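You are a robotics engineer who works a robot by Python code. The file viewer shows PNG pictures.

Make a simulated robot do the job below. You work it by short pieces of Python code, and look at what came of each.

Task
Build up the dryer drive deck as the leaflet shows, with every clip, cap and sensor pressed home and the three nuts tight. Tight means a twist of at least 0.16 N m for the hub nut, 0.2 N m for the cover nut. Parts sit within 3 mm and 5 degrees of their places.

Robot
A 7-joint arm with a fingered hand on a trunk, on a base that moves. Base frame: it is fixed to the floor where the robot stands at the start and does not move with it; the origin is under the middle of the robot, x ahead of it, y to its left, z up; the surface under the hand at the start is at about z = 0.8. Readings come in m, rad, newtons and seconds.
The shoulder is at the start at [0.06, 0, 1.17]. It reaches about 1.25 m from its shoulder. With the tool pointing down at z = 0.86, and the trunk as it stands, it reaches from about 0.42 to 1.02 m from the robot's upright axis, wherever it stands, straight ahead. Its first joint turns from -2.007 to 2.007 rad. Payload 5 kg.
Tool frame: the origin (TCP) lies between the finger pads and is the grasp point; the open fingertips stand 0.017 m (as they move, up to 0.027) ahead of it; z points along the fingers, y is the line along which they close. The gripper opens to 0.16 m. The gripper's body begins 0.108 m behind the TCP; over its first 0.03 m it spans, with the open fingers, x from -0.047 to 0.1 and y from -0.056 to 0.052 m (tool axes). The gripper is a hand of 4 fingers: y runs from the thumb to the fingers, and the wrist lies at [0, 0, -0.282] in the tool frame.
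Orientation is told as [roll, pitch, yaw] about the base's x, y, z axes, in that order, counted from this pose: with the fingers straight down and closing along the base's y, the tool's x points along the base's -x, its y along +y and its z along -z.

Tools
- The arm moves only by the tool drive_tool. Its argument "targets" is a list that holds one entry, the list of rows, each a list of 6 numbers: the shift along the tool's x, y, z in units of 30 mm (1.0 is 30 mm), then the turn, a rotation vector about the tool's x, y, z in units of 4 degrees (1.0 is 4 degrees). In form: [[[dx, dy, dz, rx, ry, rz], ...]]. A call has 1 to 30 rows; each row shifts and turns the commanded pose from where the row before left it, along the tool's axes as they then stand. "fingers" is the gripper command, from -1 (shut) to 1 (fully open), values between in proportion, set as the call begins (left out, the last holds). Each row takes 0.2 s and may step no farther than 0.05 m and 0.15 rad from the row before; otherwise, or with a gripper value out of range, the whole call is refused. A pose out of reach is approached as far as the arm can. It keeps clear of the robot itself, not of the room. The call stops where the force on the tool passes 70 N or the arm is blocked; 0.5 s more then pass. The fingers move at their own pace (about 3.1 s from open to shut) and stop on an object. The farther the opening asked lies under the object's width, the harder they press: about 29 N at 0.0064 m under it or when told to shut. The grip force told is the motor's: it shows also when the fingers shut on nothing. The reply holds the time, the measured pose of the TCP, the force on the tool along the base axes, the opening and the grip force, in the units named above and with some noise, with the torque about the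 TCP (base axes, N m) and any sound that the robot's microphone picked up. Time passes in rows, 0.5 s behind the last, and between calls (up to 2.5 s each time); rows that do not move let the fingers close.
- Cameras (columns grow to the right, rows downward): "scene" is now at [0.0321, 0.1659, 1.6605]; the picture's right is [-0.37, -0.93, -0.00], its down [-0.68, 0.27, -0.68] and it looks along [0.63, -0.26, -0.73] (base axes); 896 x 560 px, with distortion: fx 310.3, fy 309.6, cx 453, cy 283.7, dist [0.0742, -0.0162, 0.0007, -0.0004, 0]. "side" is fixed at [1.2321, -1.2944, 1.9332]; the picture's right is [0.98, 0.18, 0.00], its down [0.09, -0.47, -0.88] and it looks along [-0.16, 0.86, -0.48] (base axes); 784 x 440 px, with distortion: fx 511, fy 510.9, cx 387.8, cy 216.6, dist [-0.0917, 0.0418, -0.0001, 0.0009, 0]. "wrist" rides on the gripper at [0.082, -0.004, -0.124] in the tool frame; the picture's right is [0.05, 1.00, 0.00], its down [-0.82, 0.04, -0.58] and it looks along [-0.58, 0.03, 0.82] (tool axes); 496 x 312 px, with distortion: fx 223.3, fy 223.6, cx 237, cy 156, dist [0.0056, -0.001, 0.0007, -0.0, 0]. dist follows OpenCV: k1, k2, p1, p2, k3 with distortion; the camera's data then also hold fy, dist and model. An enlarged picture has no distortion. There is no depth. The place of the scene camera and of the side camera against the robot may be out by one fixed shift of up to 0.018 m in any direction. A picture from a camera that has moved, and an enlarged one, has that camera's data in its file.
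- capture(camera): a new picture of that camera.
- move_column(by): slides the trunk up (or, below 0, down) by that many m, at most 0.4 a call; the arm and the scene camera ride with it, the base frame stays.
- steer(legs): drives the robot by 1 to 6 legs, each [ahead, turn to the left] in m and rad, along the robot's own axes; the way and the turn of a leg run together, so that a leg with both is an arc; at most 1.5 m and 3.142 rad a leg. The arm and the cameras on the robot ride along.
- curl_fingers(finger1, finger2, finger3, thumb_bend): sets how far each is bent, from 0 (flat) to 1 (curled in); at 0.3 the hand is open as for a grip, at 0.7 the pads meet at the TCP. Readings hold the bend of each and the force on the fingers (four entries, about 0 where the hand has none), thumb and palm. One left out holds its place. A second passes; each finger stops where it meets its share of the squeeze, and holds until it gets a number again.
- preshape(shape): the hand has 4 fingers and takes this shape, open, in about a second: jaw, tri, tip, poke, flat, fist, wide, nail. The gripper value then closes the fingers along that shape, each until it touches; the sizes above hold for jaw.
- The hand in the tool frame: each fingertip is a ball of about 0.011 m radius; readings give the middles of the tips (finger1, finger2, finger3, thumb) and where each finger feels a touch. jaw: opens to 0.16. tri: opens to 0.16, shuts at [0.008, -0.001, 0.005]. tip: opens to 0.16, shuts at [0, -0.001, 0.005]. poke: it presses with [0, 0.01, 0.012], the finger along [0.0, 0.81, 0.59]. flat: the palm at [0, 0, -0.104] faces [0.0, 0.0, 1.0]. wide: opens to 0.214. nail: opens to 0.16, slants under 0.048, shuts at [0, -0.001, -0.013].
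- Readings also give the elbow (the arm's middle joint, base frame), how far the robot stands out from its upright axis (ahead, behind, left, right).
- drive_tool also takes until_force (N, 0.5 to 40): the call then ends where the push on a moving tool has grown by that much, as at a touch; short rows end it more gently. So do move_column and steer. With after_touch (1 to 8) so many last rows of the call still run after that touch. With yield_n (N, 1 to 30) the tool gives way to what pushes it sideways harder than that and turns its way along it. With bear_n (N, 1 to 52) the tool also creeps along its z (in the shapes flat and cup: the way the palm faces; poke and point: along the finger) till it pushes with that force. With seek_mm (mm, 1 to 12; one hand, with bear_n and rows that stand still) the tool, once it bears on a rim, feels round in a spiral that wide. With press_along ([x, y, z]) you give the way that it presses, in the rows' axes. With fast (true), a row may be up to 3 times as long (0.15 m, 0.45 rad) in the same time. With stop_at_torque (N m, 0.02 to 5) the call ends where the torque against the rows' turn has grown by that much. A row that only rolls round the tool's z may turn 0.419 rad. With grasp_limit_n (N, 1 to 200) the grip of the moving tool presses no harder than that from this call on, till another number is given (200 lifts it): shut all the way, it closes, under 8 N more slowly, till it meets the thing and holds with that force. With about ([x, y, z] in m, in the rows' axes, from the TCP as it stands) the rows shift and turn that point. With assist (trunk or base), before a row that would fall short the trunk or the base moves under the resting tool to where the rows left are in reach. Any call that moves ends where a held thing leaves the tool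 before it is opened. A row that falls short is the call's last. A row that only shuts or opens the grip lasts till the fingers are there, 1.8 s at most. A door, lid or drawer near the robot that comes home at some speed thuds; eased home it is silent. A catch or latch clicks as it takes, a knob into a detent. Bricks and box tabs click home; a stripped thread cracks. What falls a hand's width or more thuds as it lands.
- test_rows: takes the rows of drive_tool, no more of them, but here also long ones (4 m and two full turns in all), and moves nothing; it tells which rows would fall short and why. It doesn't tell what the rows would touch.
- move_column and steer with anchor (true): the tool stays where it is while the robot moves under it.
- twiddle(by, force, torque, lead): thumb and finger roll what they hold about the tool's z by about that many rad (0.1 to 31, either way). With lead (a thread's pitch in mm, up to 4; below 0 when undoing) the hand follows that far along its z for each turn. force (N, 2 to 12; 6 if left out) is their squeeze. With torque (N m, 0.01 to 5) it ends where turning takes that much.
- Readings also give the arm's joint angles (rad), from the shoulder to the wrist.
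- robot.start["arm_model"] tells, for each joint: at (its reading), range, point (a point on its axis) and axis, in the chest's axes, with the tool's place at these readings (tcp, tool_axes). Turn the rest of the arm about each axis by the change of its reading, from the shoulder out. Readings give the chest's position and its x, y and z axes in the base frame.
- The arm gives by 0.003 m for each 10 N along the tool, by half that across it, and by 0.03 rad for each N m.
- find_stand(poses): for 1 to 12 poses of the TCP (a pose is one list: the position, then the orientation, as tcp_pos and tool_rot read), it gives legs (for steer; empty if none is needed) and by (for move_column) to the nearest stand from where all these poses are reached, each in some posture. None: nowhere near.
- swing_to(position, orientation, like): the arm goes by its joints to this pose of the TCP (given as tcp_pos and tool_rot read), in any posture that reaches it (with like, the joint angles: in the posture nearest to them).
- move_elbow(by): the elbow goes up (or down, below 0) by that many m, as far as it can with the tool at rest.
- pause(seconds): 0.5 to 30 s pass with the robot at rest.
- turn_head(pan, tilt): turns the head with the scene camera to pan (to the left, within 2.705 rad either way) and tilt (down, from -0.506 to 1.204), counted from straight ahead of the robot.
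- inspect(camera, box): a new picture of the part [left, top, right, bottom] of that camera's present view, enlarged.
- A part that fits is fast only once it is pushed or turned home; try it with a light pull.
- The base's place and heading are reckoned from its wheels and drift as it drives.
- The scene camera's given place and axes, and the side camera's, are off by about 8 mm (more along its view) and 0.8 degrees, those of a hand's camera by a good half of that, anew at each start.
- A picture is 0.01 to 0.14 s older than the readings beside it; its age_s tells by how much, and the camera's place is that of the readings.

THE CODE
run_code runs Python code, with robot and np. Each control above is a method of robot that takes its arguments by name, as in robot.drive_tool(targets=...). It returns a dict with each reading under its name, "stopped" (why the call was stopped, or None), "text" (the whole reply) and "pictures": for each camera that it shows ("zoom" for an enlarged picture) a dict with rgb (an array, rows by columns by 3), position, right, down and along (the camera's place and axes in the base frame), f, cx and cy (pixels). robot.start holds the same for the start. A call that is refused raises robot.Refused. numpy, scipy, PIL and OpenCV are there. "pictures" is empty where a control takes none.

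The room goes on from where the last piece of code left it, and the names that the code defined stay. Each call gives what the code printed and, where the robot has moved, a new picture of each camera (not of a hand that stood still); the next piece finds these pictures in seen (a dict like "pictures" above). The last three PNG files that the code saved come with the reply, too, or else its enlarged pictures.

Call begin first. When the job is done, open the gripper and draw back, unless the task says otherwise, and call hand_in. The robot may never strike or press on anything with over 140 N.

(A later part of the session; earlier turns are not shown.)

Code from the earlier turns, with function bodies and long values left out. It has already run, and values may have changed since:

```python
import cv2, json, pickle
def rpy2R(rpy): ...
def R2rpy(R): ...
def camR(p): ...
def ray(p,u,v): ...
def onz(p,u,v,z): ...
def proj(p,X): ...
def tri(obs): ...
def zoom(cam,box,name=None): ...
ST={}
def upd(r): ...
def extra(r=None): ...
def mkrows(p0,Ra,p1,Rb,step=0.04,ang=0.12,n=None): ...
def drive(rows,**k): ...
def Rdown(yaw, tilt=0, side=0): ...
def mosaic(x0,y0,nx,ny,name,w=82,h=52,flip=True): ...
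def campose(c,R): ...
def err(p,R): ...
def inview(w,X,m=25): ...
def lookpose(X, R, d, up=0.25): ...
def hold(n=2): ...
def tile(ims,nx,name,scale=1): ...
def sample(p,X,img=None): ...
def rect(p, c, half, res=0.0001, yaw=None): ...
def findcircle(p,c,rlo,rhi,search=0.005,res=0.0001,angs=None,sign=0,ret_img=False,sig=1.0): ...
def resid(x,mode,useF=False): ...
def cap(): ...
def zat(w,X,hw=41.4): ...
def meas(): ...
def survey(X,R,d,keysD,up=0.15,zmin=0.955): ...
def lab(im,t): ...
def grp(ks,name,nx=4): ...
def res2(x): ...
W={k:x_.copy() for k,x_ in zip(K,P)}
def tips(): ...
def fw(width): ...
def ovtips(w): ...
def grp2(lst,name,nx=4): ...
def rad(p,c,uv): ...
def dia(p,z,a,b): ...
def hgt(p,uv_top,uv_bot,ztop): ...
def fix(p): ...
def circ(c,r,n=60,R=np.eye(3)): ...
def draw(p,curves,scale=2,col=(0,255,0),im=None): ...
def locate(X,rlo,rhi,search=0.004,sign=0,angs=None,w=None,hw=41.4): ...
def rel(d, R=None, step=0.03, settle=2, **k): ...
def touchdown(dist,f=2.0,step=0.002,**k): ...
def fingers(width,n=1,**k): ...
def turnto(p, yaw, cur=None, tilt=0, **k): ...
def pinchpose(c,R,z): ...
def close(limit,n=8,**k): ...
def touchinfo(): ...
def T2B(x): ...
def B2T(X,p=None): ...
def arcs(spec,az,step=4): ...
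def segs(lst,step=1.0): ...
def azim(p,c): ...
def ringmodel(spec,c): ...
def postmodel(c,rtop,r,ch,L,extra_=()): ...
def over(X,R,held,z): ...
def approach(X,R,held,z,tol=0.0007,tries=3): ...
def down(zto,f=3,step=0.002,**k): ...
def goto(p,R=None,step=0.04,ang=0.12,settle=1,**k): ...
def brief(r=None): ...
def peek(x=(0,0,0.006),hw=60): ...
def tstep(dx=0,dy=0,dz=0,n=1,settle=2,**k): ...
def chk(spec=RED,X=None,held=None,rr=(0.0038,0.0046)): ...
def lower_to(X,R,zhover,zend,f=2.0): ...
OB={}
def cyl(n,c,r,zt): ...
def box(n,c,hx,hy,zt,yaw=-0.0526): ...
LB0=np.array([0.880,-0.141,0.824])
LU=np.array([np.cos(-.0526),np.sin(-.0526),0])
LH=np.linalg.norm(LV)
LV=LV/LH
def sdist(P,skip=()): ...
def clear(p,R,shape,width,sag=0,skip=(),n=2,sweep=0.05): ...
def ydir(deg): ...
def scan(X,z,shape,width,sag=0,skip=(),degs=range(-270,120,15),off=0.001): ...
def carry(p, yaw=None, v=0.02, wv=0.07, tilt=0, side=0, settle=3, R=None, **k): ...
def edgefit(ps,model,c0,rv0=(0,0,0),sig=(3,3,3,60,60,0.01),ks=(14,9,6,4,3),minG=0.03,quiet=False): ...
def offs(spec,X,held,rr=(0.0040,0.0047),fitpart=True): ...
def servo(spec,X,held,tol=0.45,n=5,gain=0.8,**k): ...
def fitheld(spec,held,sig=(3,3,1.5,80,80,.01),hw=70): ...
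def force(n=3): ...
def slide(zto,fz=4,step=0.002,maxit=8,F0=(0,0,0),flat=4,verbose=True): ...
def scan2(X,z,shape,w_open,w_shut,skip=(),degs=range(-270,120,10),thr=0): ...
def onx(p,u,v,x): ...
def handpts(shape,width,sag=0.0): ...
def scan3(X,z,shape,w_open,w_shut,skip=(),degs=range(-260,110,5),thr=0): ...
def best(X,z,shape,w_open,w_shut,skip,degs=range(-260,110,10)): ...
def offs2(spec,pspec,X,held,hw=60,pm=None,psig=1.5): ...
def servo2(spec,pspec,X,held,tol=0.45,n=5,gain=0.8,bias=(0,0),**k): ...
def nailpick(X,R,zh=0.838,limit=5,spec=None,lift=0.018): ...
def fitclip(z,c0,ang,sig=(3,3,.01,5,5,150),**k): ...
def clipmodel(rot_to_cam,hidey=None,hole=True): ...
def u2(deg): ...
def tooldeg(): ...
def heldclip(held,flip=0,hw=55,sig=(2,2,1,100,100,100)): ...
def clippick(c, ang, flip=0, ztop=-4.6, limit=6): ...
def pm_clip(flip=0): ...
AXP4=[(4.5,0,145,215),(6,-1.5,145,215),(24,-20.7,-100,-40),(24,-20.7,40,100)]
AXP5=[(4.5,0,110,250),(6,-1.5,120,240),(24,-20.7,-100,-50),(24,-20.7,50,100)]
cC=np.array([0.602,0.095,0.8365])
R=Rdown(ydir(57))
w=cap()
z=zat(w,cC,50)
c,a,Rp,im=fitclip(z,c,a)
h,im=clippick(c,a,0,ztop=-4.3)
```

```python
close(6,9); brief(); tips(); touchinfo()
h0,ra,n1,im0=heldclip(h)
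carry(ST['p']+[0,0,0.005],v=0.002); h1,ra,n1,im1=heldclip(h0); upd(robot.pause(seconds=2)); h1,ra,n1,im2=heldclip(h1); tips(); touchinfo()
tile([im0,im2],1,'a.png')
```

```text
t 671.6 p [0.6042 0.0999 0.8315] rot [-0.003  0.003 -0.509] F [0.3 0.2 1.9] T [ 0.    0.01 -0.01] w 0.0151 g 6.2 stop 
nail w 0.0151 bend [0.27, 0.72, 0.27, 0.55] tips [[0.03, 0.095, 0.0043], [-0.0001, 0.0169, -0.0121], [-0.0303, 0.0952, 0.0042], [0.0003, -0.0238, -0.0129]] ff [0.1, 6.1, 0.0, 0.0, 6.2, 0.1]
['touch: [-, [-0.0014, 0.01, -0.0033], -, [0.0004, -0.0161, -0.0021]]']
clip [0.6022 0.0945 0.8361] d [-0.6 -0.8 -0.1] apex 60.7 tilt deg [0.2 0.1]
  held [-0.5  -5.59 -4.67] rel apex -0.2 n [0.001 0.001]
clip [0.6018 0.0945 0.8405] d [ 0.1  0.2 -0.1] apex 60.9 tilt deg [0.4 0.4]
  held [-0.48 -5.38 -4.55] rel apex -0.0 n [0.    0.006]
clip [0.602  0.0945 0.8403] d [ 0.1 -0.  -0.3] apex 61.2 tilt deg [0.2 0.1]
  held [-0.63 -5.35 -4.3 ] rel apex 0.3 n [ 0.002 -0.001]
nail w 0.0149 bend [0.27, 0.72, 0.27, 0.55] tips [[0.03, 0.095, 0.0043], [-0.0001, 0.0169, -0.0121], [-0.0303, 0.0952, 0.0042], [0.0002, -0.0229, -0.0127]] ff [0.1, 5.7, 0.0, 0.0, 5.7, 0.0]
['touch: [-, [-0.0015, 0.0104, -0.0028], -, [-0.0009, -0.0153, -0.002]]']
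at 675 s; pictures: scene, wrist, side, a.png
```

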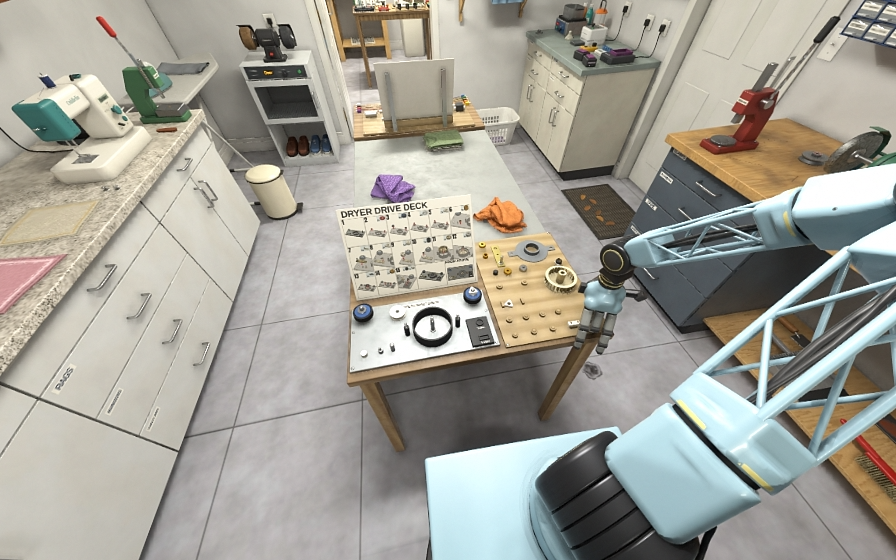

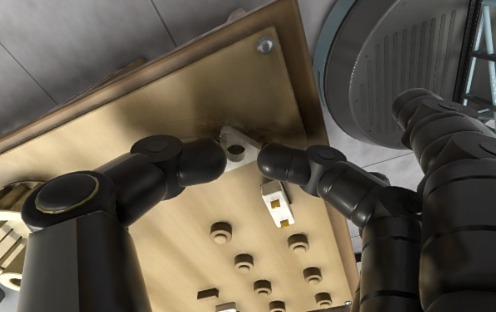

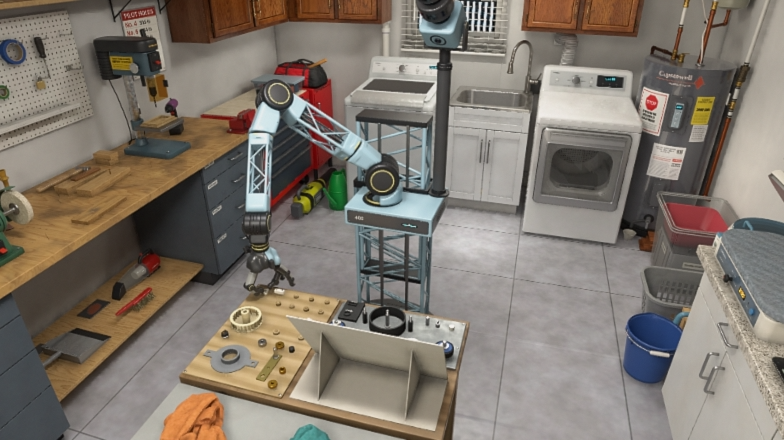

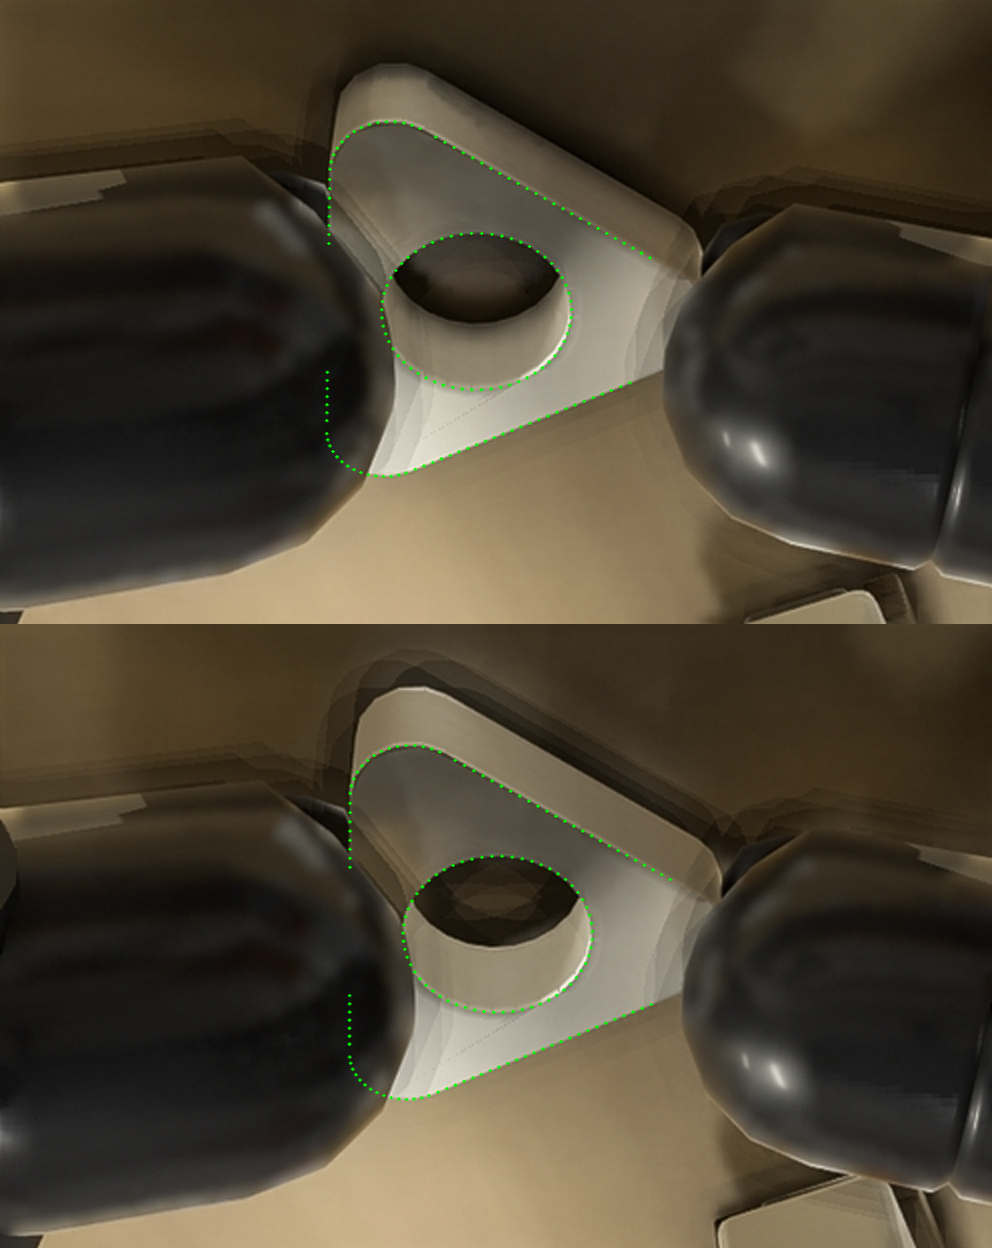

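```python
upd(robot.pause(seconds=3)); h2,ra,n1,im2=heldclip(h1); tips()
assert abs(h2[2]-h1[2])<0.0005 and abs(n1[0])<0.05
HELD=h2.copy(); del OB['clipC']
carry([0.64,0.08,0.935],v=0.012); h,ra,n1,im=heldclip(HELD)
R=Rdown(ydir(27)); X=W['axL'].copy()
carry([0.95,0.03,0.94],ydir(45),v=0.025)
carry(over(X,R,HELD,0.935),ydir(27),v=0.025); brief()
carry(over(X,R,HELD,0.905),ydir(27),v=0.008); brief(); tips()
h,ra,n1,im=heldclip(HELD,hw=70); HELD=h.copy()
approach(X,R,HELD,0.899)
d,im=offs2(None,AXP4,X,HELD,hw=60,pm=pm_clip()); tile([im],1,'a.png')
```

```text
clip [0.602  0.0945 0.8402] d [ 0. -0. -0.] apex 61.0 tilt deg [0.2 0.3]
  held [-0.67 -5.38 -4.26] rel apex 0.1 n [0.004 0.003]
nail w 0.0149 bend [0.27, 0.72, 0.27, 0.55] tips [[0.03, 0.095, 0.0043], [-0.0001, 0.0169, -0.0121], [-0.0303, 0.0952, 0.0042], [0.0002, -0.0229, -0.0127]] ff [0.0, 5.7, 0.0, 0.0, 5.8, 0.0]
clip [0.6382 0.0748 0.9407] d [ 0.1  0.  -0.2] apex 61.1 tilt deg [-0.1  0.2]
  held [-0.72 -5.33 -4.09] rel apex 0.2 n [ 0.007 -0.001]
t 691.8 p [ 1.2835 -0.0855  0.933 ] rot [-0.003  0.002 -1.105] F [-0.3  0.6  0.2] T [-0.02  0.01 -0.02] w 0.0141 g 6.7 stop 
t 693.7 p [ 1.284  -0.0833  0.9055] rot [ 0.003 -0.004 -1.096] F [-1.   0.1  0.4] T [-0.01  0.02  0.01] w 0.0144 g 5.6 stop 
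nail w 0.0144 bend [0.27, 0.72, 0.27, 0.55] tips [[0.03, 0.095, 0.0043], [0.0, 0.0166, -0.0119], [-0.0303, 0.0952, 0.0042], [0.0007, -0.0242, -0.013]] ff [0.1, 6.3, 0.0, 0.0, 6.2, 0.1]
clip [ 1.2785 -0.0863  0.9095] d [-1.  -0.3 -0.2] apex 26.5 tilt deg [-3.  -0.1]
  held [-0.42 -6.41 -4.11] rel apex -0.7 n [ 0.019 -0.043]
approach err mm [-0.6 -0.2  0.1]
  off [ 0.11 -0.13 10.74] part [-0.5 -5.6 -4.1] n [0.012 0.003] post [-0.4  0.3]
at 697 s; pictures: scene, wrist, side, a.png
```

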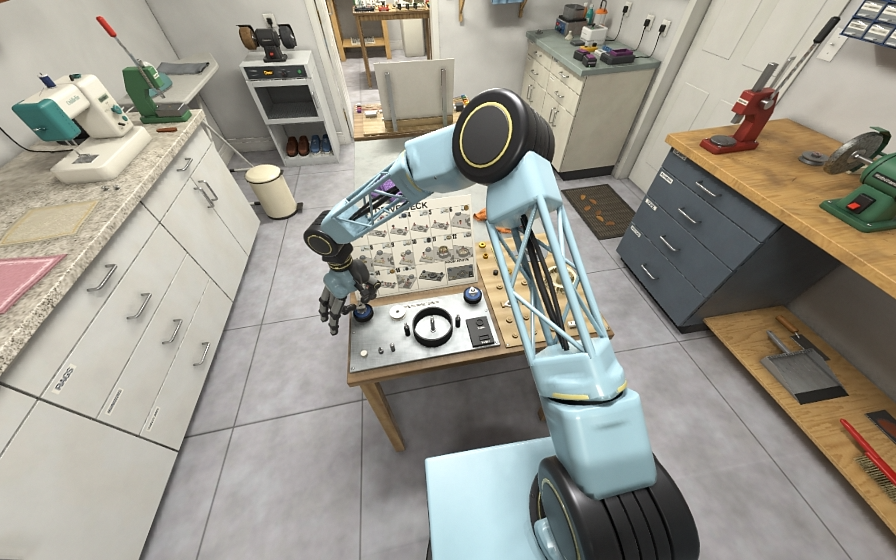

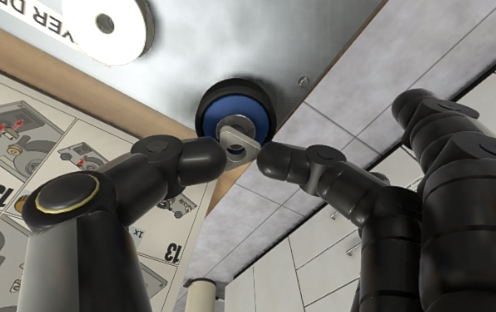

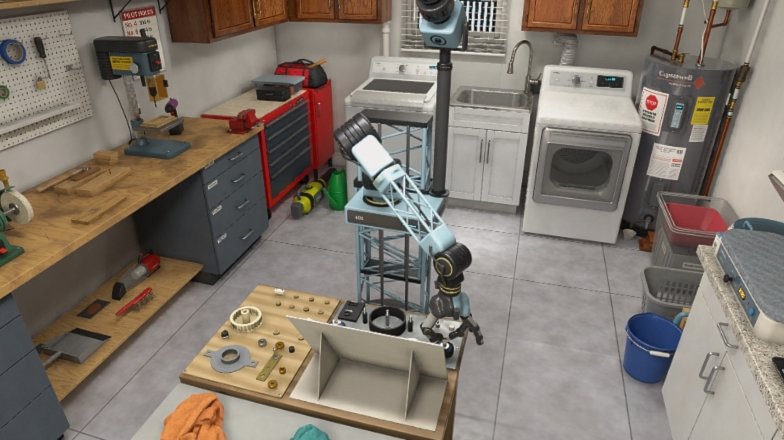

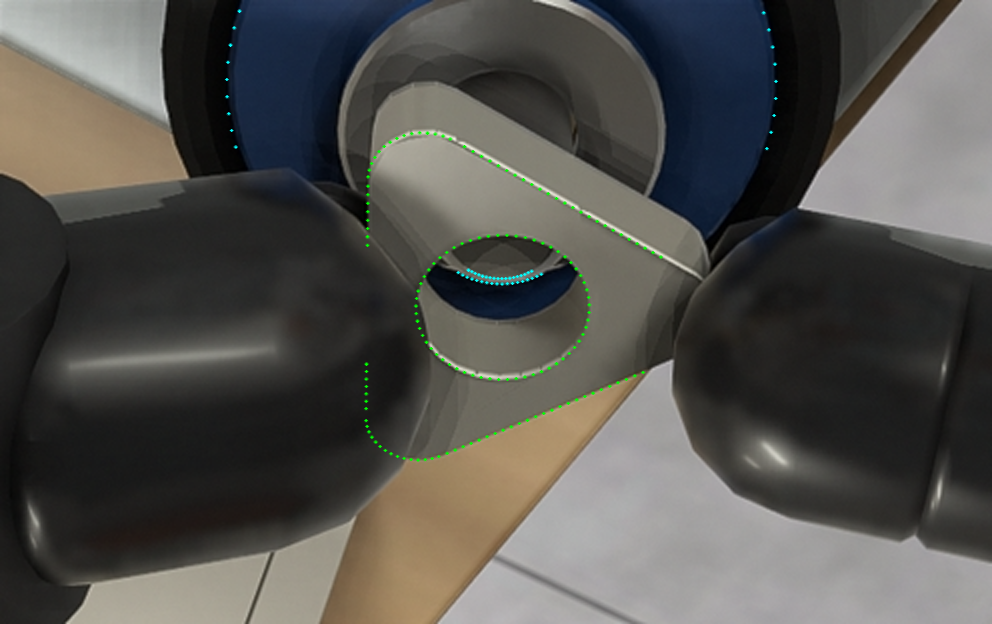

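```python
HELD=np.array([-0.0005,-0.0056,-0.0041])
r=down(0.887,2.5,step=0.001); extra()
if ST['p'][2]>0.892:
    print(force()); im=servo2(None,AXP5,X,HELD,hw=50,pm=pm_clip(),tol=0.4,n=3)
    r=down(0.887,3,step=0.001); extra()
h,ra,n1,im2=heldclip(HELD,hw=50); tile([im2],1,'a.png'); print(force())
```

```text
t 699.8 p [ 1.2829 -0.0832  0.8874] rot [-0.004  0.003 -1.105] F [ 0.2  0.  -0.1] T [-0.02  0.    0.  ] w 0.0143 g 6.3 stop 
   >> touch: [-, [-0.0006, 0.0102, -0.0025], -, [-0.0012, -0.0163, -0.001]] | joints allow a turn about the tool's z of: [5.236, -2.269]
clip [ 1.2784 -0.0861  0.8913] d [ 0.3 -0.1 -0.4] apex 27.2 tilt deg [-0.6  0.6]
  held [-0.76 -5.39 -3.67] rel apex 0.5 n [ 0.016 -0.009]
[-0.3 -0.3  0. ]
at 701 s; pictures: scene, wrist, side, a.png
```

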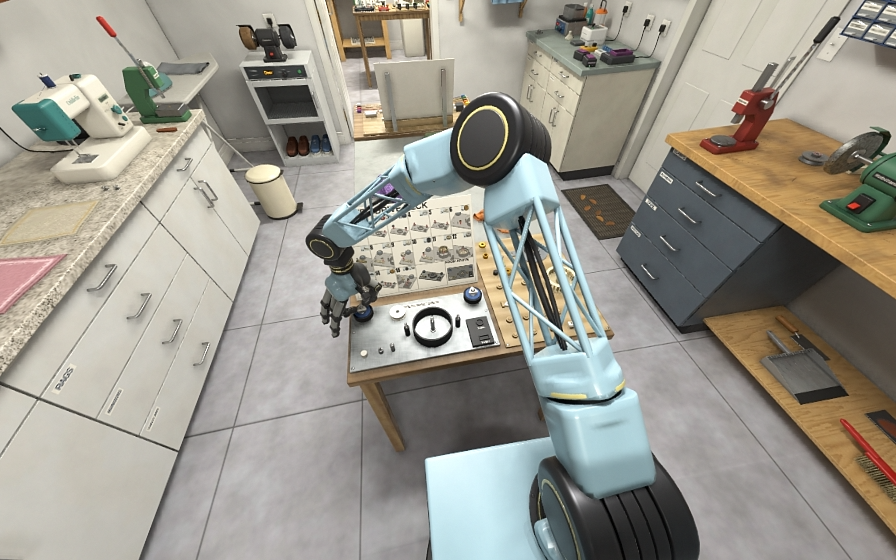

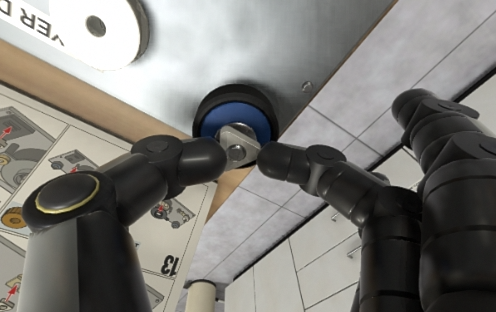

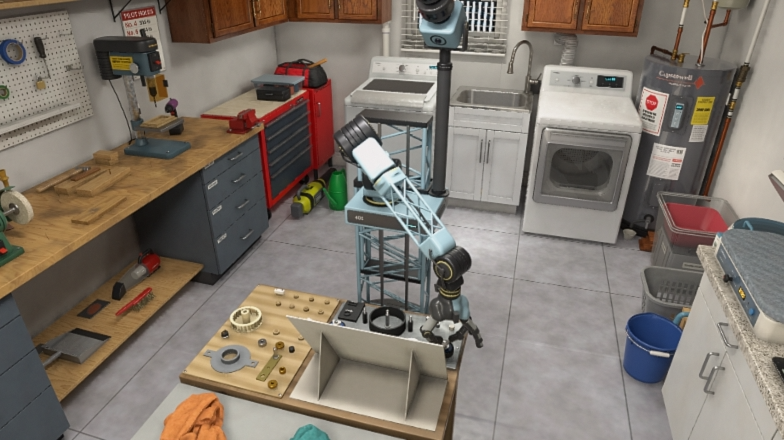

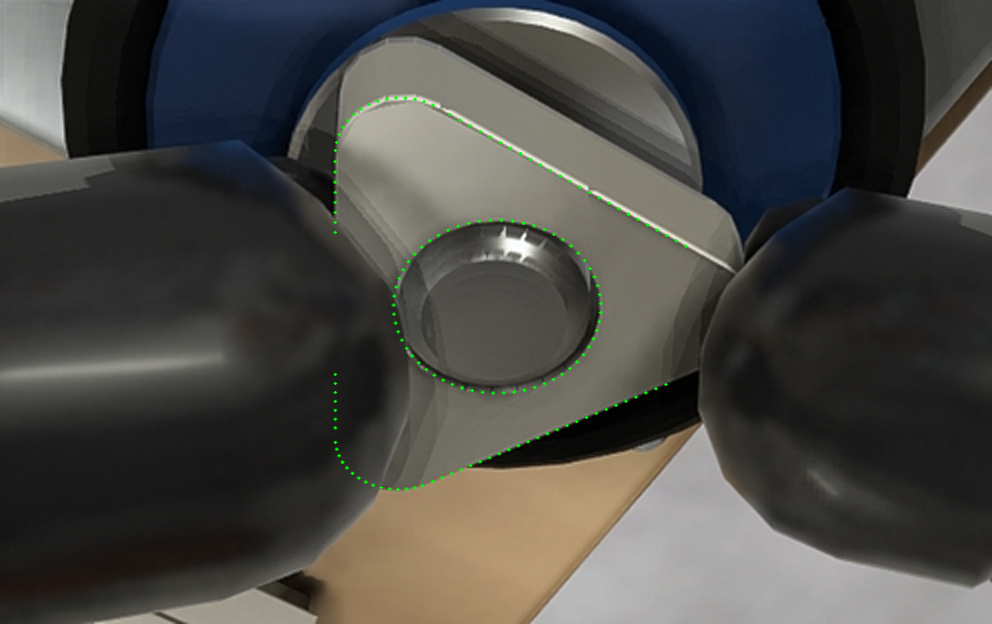

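```python
def heard(r=None):
    r=r or ST['r']; return [l for l in r['text'].split('\n') if l.startswith('heard')]
r=down(0.878,5,step=0.001); hs=heard(); print(force())
if not hs:
    r=down(0.877,6,step=0.001); hs=heard(); print(force())
print(hs)
if hs:
    r=goto(ST['p']+[0,0,0.0025],None,step=0.001,settle=2); brief(); print(force())
z=peek(HELD,50); tile([z],1,'a.png')
```

```text
t 703.0 p [ 1.2845 -0.0834  0.8831] rot [-0.002  0.003 -1.105] F [-1.4  0.8  2.2] T [ 0.02 -0.01  0.01] w 0.0144 g 6.0 stop stopped in row 10: the force on the tool changed by as much as was asked; the commanded po
   SOUND ['heard: snap']
[-1.1  1.   2.3]
['heard: snap']
t 704.8 p [ 1.2845 -0.0834  0.8834] rot [-0.002  0.003 -1.105] F [ 0.9  1.9 -2.3] T [ 0.   -0.03  0.01] w 0.014 g 6.3 stop 
[-0.3  0.8 -2.3]
at 706 s; pictures: scene, wrist, side, a.png
```

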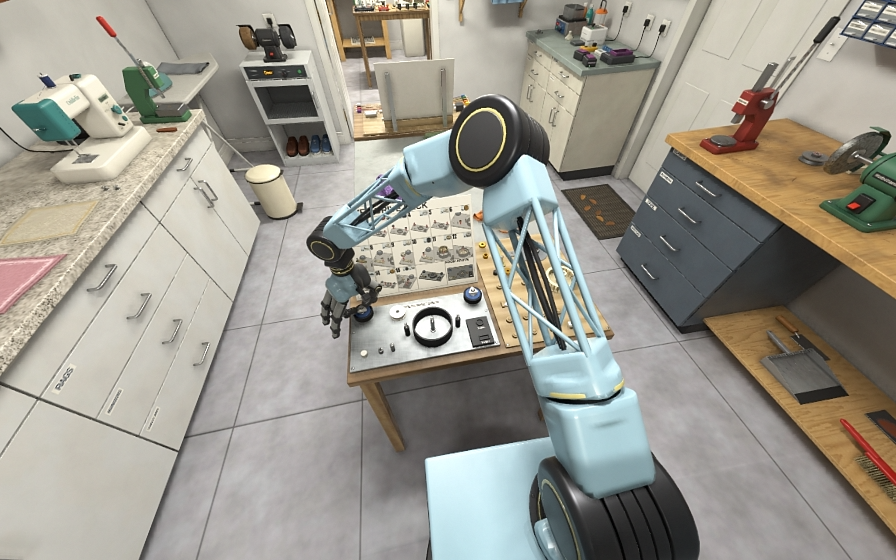

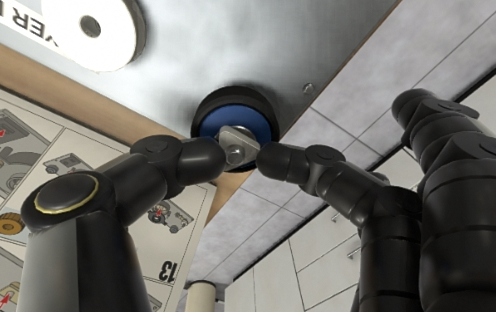

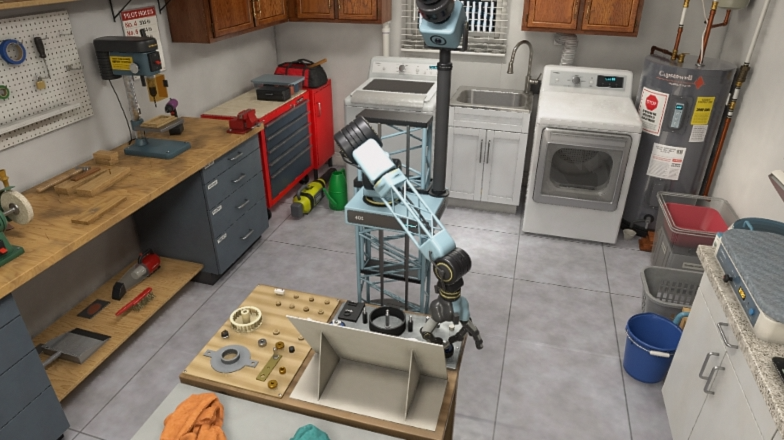

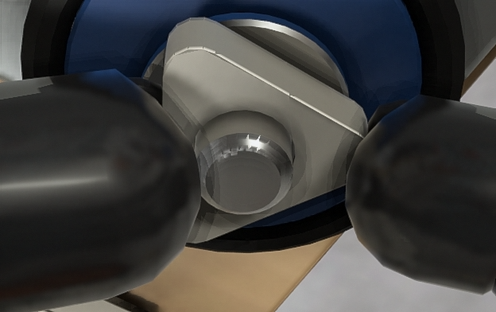

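```python
rel([0,0,-0.001],settle=1)
fingers(0.034,6); 
rel([0,0,0.03],step=0.008); 
w=cap(); z=zat(w,W['axL']-[0,0,0.006],45)
c,a,Rp,im=fitclip(z,np.array([W['axL'][0],W['axL'][1],0.886]),27,hole=False)
cyl('clL',W['axL'],0.016,0.886); rel([0,0.03,0.05])
print('bush'); scan3(W['bush'],0.8388,'nail',0.030,0.010,skip=('bush',),thr=-2)
print('piv'); scan3(W['piv'],0.843,'nail',0.030,0.010,skip=('piv',),thr=-2)
tile([im],1,'a.png')
```

```text
clip [ 1.2789 -0.0861  0.886 ] d [ 0.  -0.2  0. ] apex 26.4 tilt deg [-0.1  0.1]
bush
[]
piv
[(-260, 16.9, 'pinb', 1), (-255, 15.5, 'pinb', 1), (-250, 14.1, 'pinb', 1), (-245, 12.7, 'pinb', 1), (-240, 11.3, 'pinb', 1), (-235, 10.0, 'pinb', 1), (-230, 8.2, 'pinb', 1), (-225, 6.2, 'pinb', 1), (-220, 4.3, 'pinb', 1), (-215, 2.4, 'pin', 1), (-60, -1.0, 'rolL', 2), (-35, 2.6, 'rolL', 2), (-30, 1.1, 'pad', 3), (20, -1.7, 'pad', 2, 'sag:pin'), (25, -1.6, 'studLb', 1), (60, 1.3, 'studLb', 1), (65, 5.7, 'studLb', 1), (70, 10.2, 'studLb', 1), (75, 14.8, 'studLb', 1), (80, 19.4, 'studLb', 1), (85, 20.8, 'pinb', 0), (90, 19.6, 'pinb', 1), (95, 18.2, 'pinb', 1), (100, 16.9, 'pinb', 1), (105, 15.5, 'pinb', 1)]
at 711 s; pictures: scene, wrist, side, a.png
```

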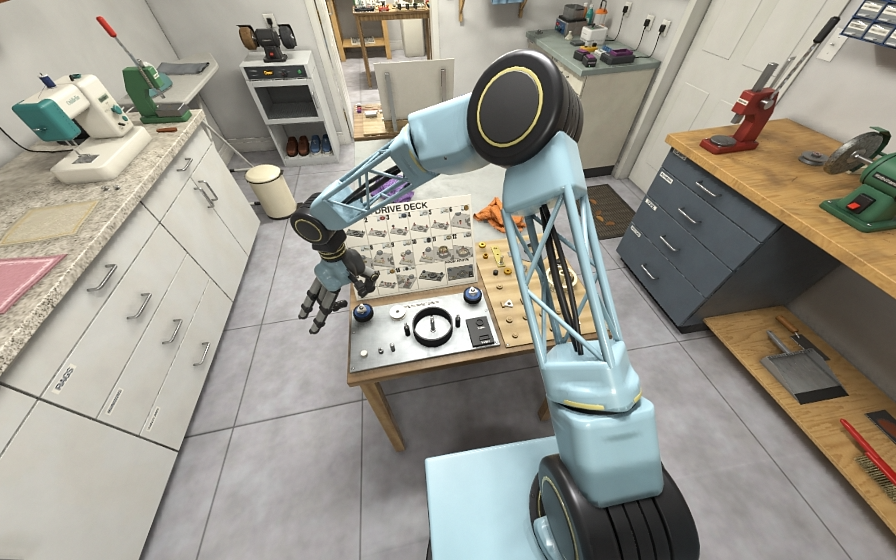

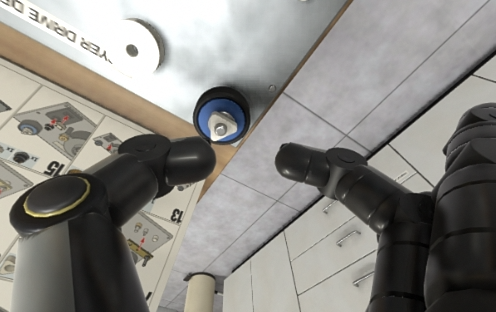

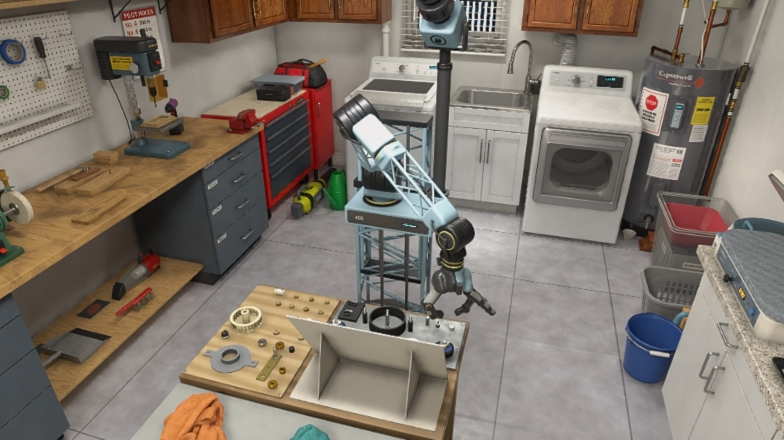

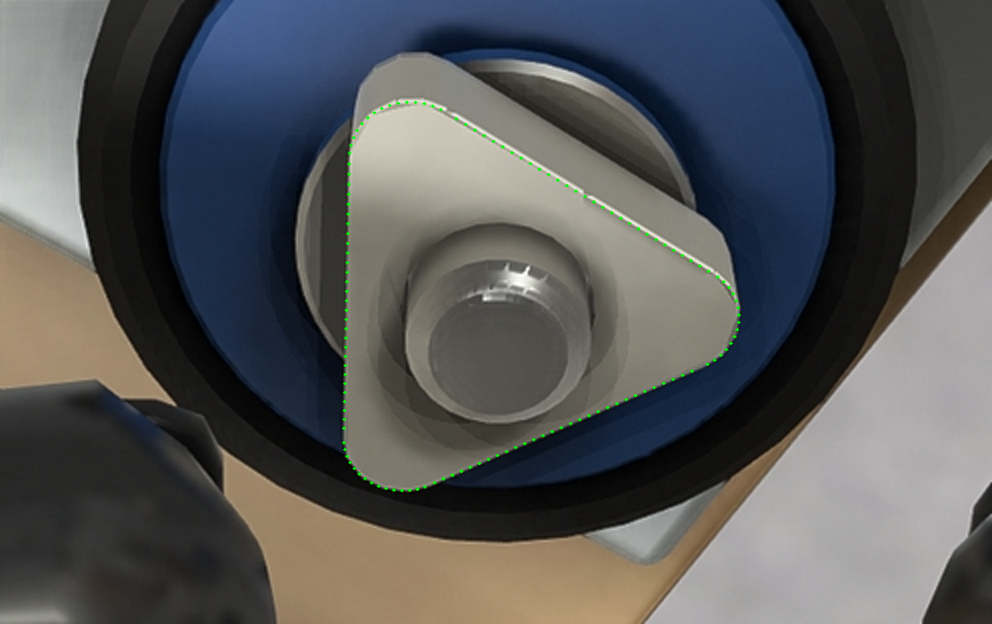

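```python
print(OB['armPl'],OB['armAx'],LB0,LU,LV,LH)
for d in range(-260,110,10):
    R=Rdown(ydir(d)); p=pinchpose(W['bush'],R,0.8388)
    print(d,clear(p,R,'nail',0.028,0,('bush',),2),clear(p,R,'nail',0.010,0.8,('bush',),2,0))
```

```text
('b', array([ 0.774 , -0.2548]), (0.014, 0.062, -0.08), 0.834) ('c', array([ 0.7778, -0.2081]), 0.005, 0.871) [ 0.88  -0.141  0.824] [ 0.9986 -0.0526  0.    ] [-0.0306 -0.5826  0.8122] 0.291802946119466
-260 [(1.6, 'nut1', 3), (4.5, 'nut2', 1)] [(-15.8, 'nut1', 3), (2.1, 'cap', 2)]
-250 [(2.9, 'nut1', 3), (8.0, 'nut2', 1)] [(-10.3, 'cap', 2), (-7.3, 'nut1', 3)]
-240 [(0.4, 'armAx', 0), (2.5, 'nutH', 3)] [(-6.3, 'cap', 2), (1.8, 'nut1', 2)]
-230 [(-3.6, 'armAx', 0), (0.8, 'nut1', 2)] [(-15.8, 'nut1', 2), (3.2, 'armAx', 0)]
-220 [(-0.8, 'armAx', 0), (5.8, 'nut1', 2)] [(-12.5, 'nut1', 2), (4.9, 'armAx', 0)]
-210 [(0.6, 'nutH', 2), (3.5, 'leaf', 1)] [(-4.8, 'coverE', 3), (3.0, 'armAx', 2)]
-200 [(-1.9, 'leaf', 1), (4.6, 'nutH', 2)] [(-5.9, 'coverE', 3), (1.4, 'coverPl', 3)]
-190 [(-6.5, 'leaf', 1), (7.6, 'armPl', 0)] [(-2.0, 'coverE', 3), (5.3, 'coverPl', 3)]
-180 [(-11.7, 'leaf', 1), (7.6, 'armPl', 0)] [(-1.0, 'coverE', 2), (7.0, 'coverPl', 2)]
-170 [(-15.5, 'leaf', 1), (7.9, 'armPl', 0)] [(-5.9, 'coverE', 2), (1.6, 'coverPl', 2)]
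-160 [(-15.7, 'leaf', 1), (8.5, 'armPl', 0)] [(-5.5, 'coverE', 2), (3.5, 'coverPl', 2)]
-150 [(-16.4, 'leaf', 1), (9.5, 'armPl', 0)] [(2.4, 'leaf', 1), (8.0, 'armPl', 3)]
-140 [(-14.1, 'leaf', 4), (11.1, 'armPl', 0)] [(-0.3, 'leaf', 4), (14.3, 'armPl', 0)]
-130 [(-21.3, 'leaf', 4), (13.3, 'armPl', 0)] [(-5.1, 'leaf', 4), (10.5, 'armPl', 2)]
-120 [(-30.0, 'leaf', 4), (9.7, 'nut2', 0)] [(-9.7, 'leaf', 4), (5.5, 'armPl', 2)]
-110 [(-32.3, 'leaf', 4), (6.1, 'nut2', 0)] [(-15.3, 'leaf', 4), (9.3, 'nut2', 0)]
-100 [(-34.4, 'leaf', 4), (4.5, 'nut2', 0)] [(-20.9, 'leaf', 4), (7.8, 'nut2', 0)]
-90 [(-32.3, 'leaf', 4), (4.4, 'nut2', 0)] [(-27.4, 'leaf', 4), (7.8, 'nut2', 0)]
-80 [(-33.1, 'leaf', 4), (5.9, 'nut2', 0)] [(-33.1, 'leaf', 4), (4.1, 'leafbase', 3)]
-70 [(-28.1, 'leaf', 4), (5.7, 'armAx', 1)] [(-28.1, 'leaf', 4), (-1.2, 'leafbase', 3)]
-60 [(-20.8, 'leaf', 4), (-2.6, 'armAx', 1)] [(-20.8, 'leaf', 4), (-1.4, 'leafbase', 3)]
-50 [(-13.4, 'leaf', 4), (-7.0, 'armAx', 1)] [(-13.4, 'leaf', 4), (-1.4, 'leafbase', 3)]
-40 [(-14.7, 'leaf', 3), (-3.9, 'armAx', 1)] [(-6.4, 'leaf', 4), (-1.4, 'leafbase', 3)]
-30 [(-15.2, 'leaf', 3), (4.0, 'armAx', 1)] [(-1.4, 'leafbase', 2), (-0.9, 'leaf', 4)]
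-20 [(-13.5, 'leaf', 3), (7.0, 'armPl', 1)] [(-2.4, 'leaf', 3), (-1.4, 'leafbase', 2)]
-10 [(-14.9, 'leaf', 3), (6.7, 'armPl', 1)] [(-3.9, 'leaf', 3), (-1.4, 'leafbase', 2)]
0 [(-14.0, 'leaf', 3), (6.7, 'armPl', 1)] [(-5.4, 'leaf', 3), (-1.4, 'leafbase', 2)]
10 [(-14.8, 'leaf', 3), (7.0, 'armPl', 1)] [(-6.3, 'leaf', 3), (-1.4, 'leafbase', 2)]
20 [(-13.8, 'leaf', 3), (7.6, 'armPl', 1)] [(-8.0, 'leaf', 3), (-1.4, 'leafbase', 2)]
30 [(-14.7, 'leaf', 2), (8.5, 'armPl', 1)] [(-5.5, 'leaf', 3), (-1.4, 'leafbase', 2)]
40 [(-15.3, 'leaf', 2), (10.0, 'armPl', 1)] [(-1.4, 'leafbase', 2), (1.1, 'leaf', 3)]
50 [(-13.3, 'leaf', 2), (12.1, 'armPl', 1)] [(-1.4, 'leafbase', 2), (1.2, 'leaf', 2)]
60 [(-14.6, 'leaf', 2), (8.3, 'nut2', 1)] [(-4.3, 'leaf', 2), (-1.4, 'leafbase', 2)]
70 [(-11.2, 'leaf', 2), (4.7, 'nut2', 1)] [(-8.7, 'leaf', 2), (-6.0, 'cap', 3)]
80 [(1.8, 'leaf', 2), (3.1, 'nut2', 1)] [(-10.5, 'cap', 3), (-0.1, 'leaf', 2)]
90 [(3.0, 'nut2', 1), (9.6, 'leaf', 2)] [(-4.1, 'nut1', 3), (1.7, 'cap', 3)]
100 [(1.6, 'nut1', 3), (4.5, 'nut2', 1)] [(-15.8, 'nut1', 3), (2.1, 'cap', 2)]
at 711 s; pictures: none, as the robot has not moved
```

```python
goto([1.10,0.03,0.98],None); 
for wv,lim in ((0.010,6),(0.004,6),(0.0,6),(-1,1.5),(-1,3),(-1,6),(-1,12)):
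    fingers(wv,7,grasp_limit_n=lim); print(wv,lim,'g',ST['r']['grasp_force'],end=' '); tips()
fingers(0.03,7,grasp_limit_n=6); tips()
```

```text
0.01 6 g 0.1 nail w 0.01 bend [0.02, 0.73, 0.02, 0.58] tips [[0.0295, 0.1244, -0.0156], [0.0007, 0.0151, -0.0119], [-0.0306, 0.125, -0.0154], [0.0, -0.0188, -0.0145]] ff [0.0, 0.0, 0.0, 0.0, 0.1, 0.0]
0.004 6 g 0.0 nail w 0.0038 bend [0.02, 0.73, 0.02, 0.85] tips [[0.0307, 0.1229, -0.0133], [0.0001, 0.0124, -0.0118], [-0.03, 0.1234, -0.0127], [0.0001, -0.0136, -0.0137]] ff [0.0, 0.1, 0.1, 0.0, 0.1, 0.1]
0.0 6 g 6.1 nail w 0.0001 bend [0.15, 0.75, 0.18, 0.85] tips [[0.0308, 0.1073, -0.001], [0.0003, 0.0079, -0.0123], [-0.03, 0.1032, 0.0007], [0.0004, -0.011, -0.0138]] ff [0.0, 0.0, 0.0, 0.1, 0.0, 0.1]
-1 1.5 g 2.0 nail w 0.0001 bend [0.07, 0.75, 0.07, 0.85] tips [[0.0302, 0.1177, -0.0094], [0.0, 0.0088, -0.0127], [-0.0304, 0.1172, -0.0082], [0.0004, -0.011, -0.0138]] ff [0.0, 0.0, 0.0, 0.1, 0.0, 0.0]
-1 3 g 2.9 nail w 0.0001 bend [0.14, 0.75, 0.07, 0.85] tips [[0.03, 0.1115, -0.0031], [0.0, 0.0088, -0.0127], [-0.0304, 0.1172, -0.0082], [0.0004, -0.011, -0.0138]] ff [0.1, 0.1, 0.0, 0.1, 0.0, 0.1]
-1 6 g 6.1 nail w 0.0001 bend [0.27, 0.75, 0.22, 0.85] tips [[0.0299, 0.095, 0.0034], [0.0005, 0.0088, -0.0122], [-0.0301, 0.1, 0.0033], [0.0004, -0.011, -0.0138]] ff [0.0, 0.0, 0.0, 0.0, 0.0, 0.1]
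-1 12 g 12.1 nail w 0.0001 bend [0.27, 0.76, 0.27, 0.86] tips [[0.0299, 0.095, 0.0034], [0.0001, 0.0074, -0.012], [-0.0296, 0.0947, 0.0039], [-0.0001, -0.0095, -0.0147]] ff [0.0, 0.0, 0.0, 0.0, 0.0, 0.0]
nail w 0.03 bend [0.03, 0.68, 0.02, 0.52] tips [[0.0301, 0.1229, -0.013], [0.0006, 0.0258, -0.0123], [-0.0295, 0.124, -0.0153], [0.0004, -0.0282, -0.0143]] ff [0.0, 0.0, 0.1, 0.1, 0.0, 0.1]
at 728 s; pictures: scene, wrist, side
```

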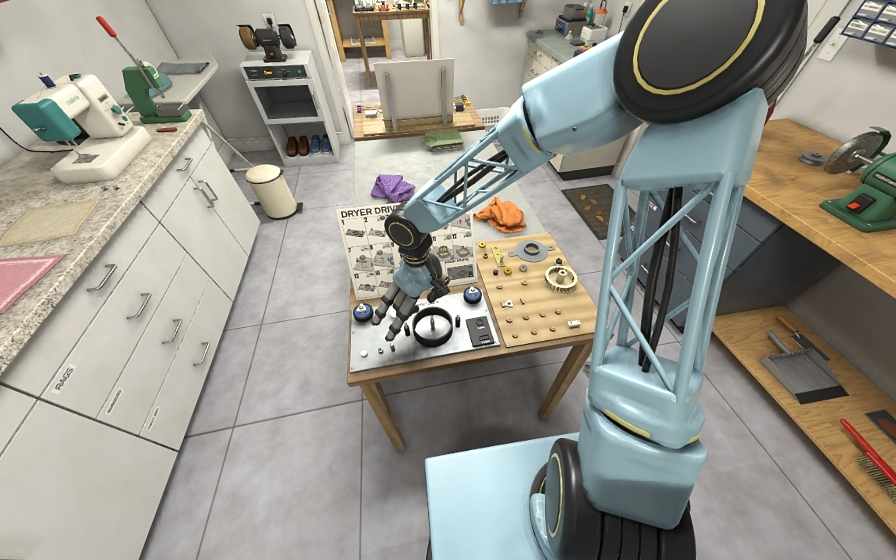

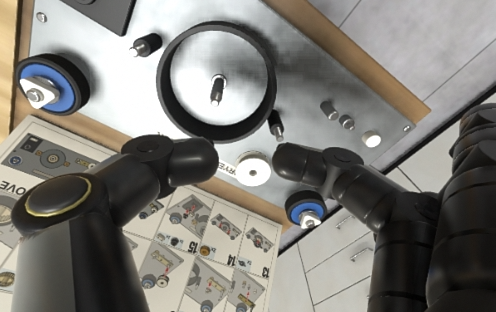

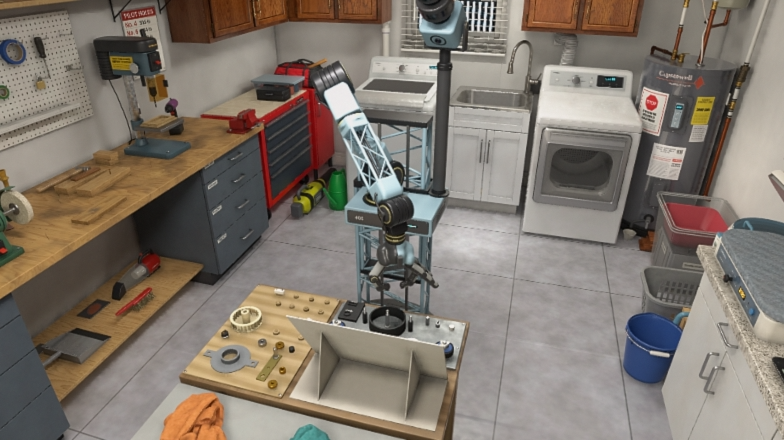

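```python
R=Rdown(ydir(89)); X=W['bush'].copy()
# check the path for the leaflet
pts=[np.array([0.82,-0.02,0.98]),np.array([0.80,-0.20,0.96]),pinchpose(X,R,0.90)]
for a_,b_ in zip(pts[:-1],pts[1:]):
    print([clear(a_+(b_-a_)*s_,R,'nail',0.024,0,(),1,0)[0] for s_ in np.linspace(0,1,5)])
for sg in (0,0.2,0.45): print(sg,clear(pinchpose(X,R,0.8388),R,'nail',0.022 if sg==0 else 0.009,sg,('bush',),4,0.07 if sg==0 else 0))
```

```text
[(131.5, 'clR', 1), (123.4, 'leaf', 1), (92.2, 'leaf', 1), (68.4, 'leaf', 1), (58.2, 'leaf', 1)]
[(58.2, 'leaf', 1), (51.7, 'leaf', 1), (46.2, 'leaf', 1), (40.5, 'leaf', 1), (32.1, 'leaf', 2)]
0 [(4.1, 'nut2', 1), (8.9, 'leaf', 2), (13.2, 'nut1', 3), (17.2, 'cap', 3)]
0.2 [(6.3, 'nut2', 1), (7.8, 'nut1', 3), (8.9, 'leaf', 2), (11.8, 'cap', 3)]
0.45 [(1.9, 'nut1', 3), (5.7, 'cap', 3), (6.3, 'nut2', 1), (8.9, 'leaf', 2)]
at 728 s; pictures: none, as the robot has not moved
```

```python
fingers(0.022,3)
turnto(pts[0],ydir(89)); goto(pts[1],R,step=0.03); goto(pinchpose(X,R,0.875),R,step=0.015,settle=3,until_force=5); brief()
w=cap(); z=zat(w,X,35)
BSH=[(9.7,0,110,250),(9.7,0,-70,70),(6.65,0,0,356),(9.9,-14.2,-70,70)]
c,Rp,ims=edgefit(z,ringmodel(BSH,X),X,sig=(3,3,1,1,1,.01)); tile([ims[0],cv2.resize(z['rgb'],None,fx=2,fy=2)],1,'a.png')
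```

```text
t 738.5 p [ 0.8229 -0.2573  0.8743] rot [-0.004 -0.003 -0.02 ] F [-0.7 -0.3  0.9] T [ 0.01 -0.01 -0.02] w 0.0219 g 0.1 stop 
fit c [ 0.8208 -0.2587  0.8431] d [-0.07 -1.09 -0.02] rot deg [-0.  0. -0.] inl 0.47
at 739 s; pictures: scene, wrist, side, a.png
```

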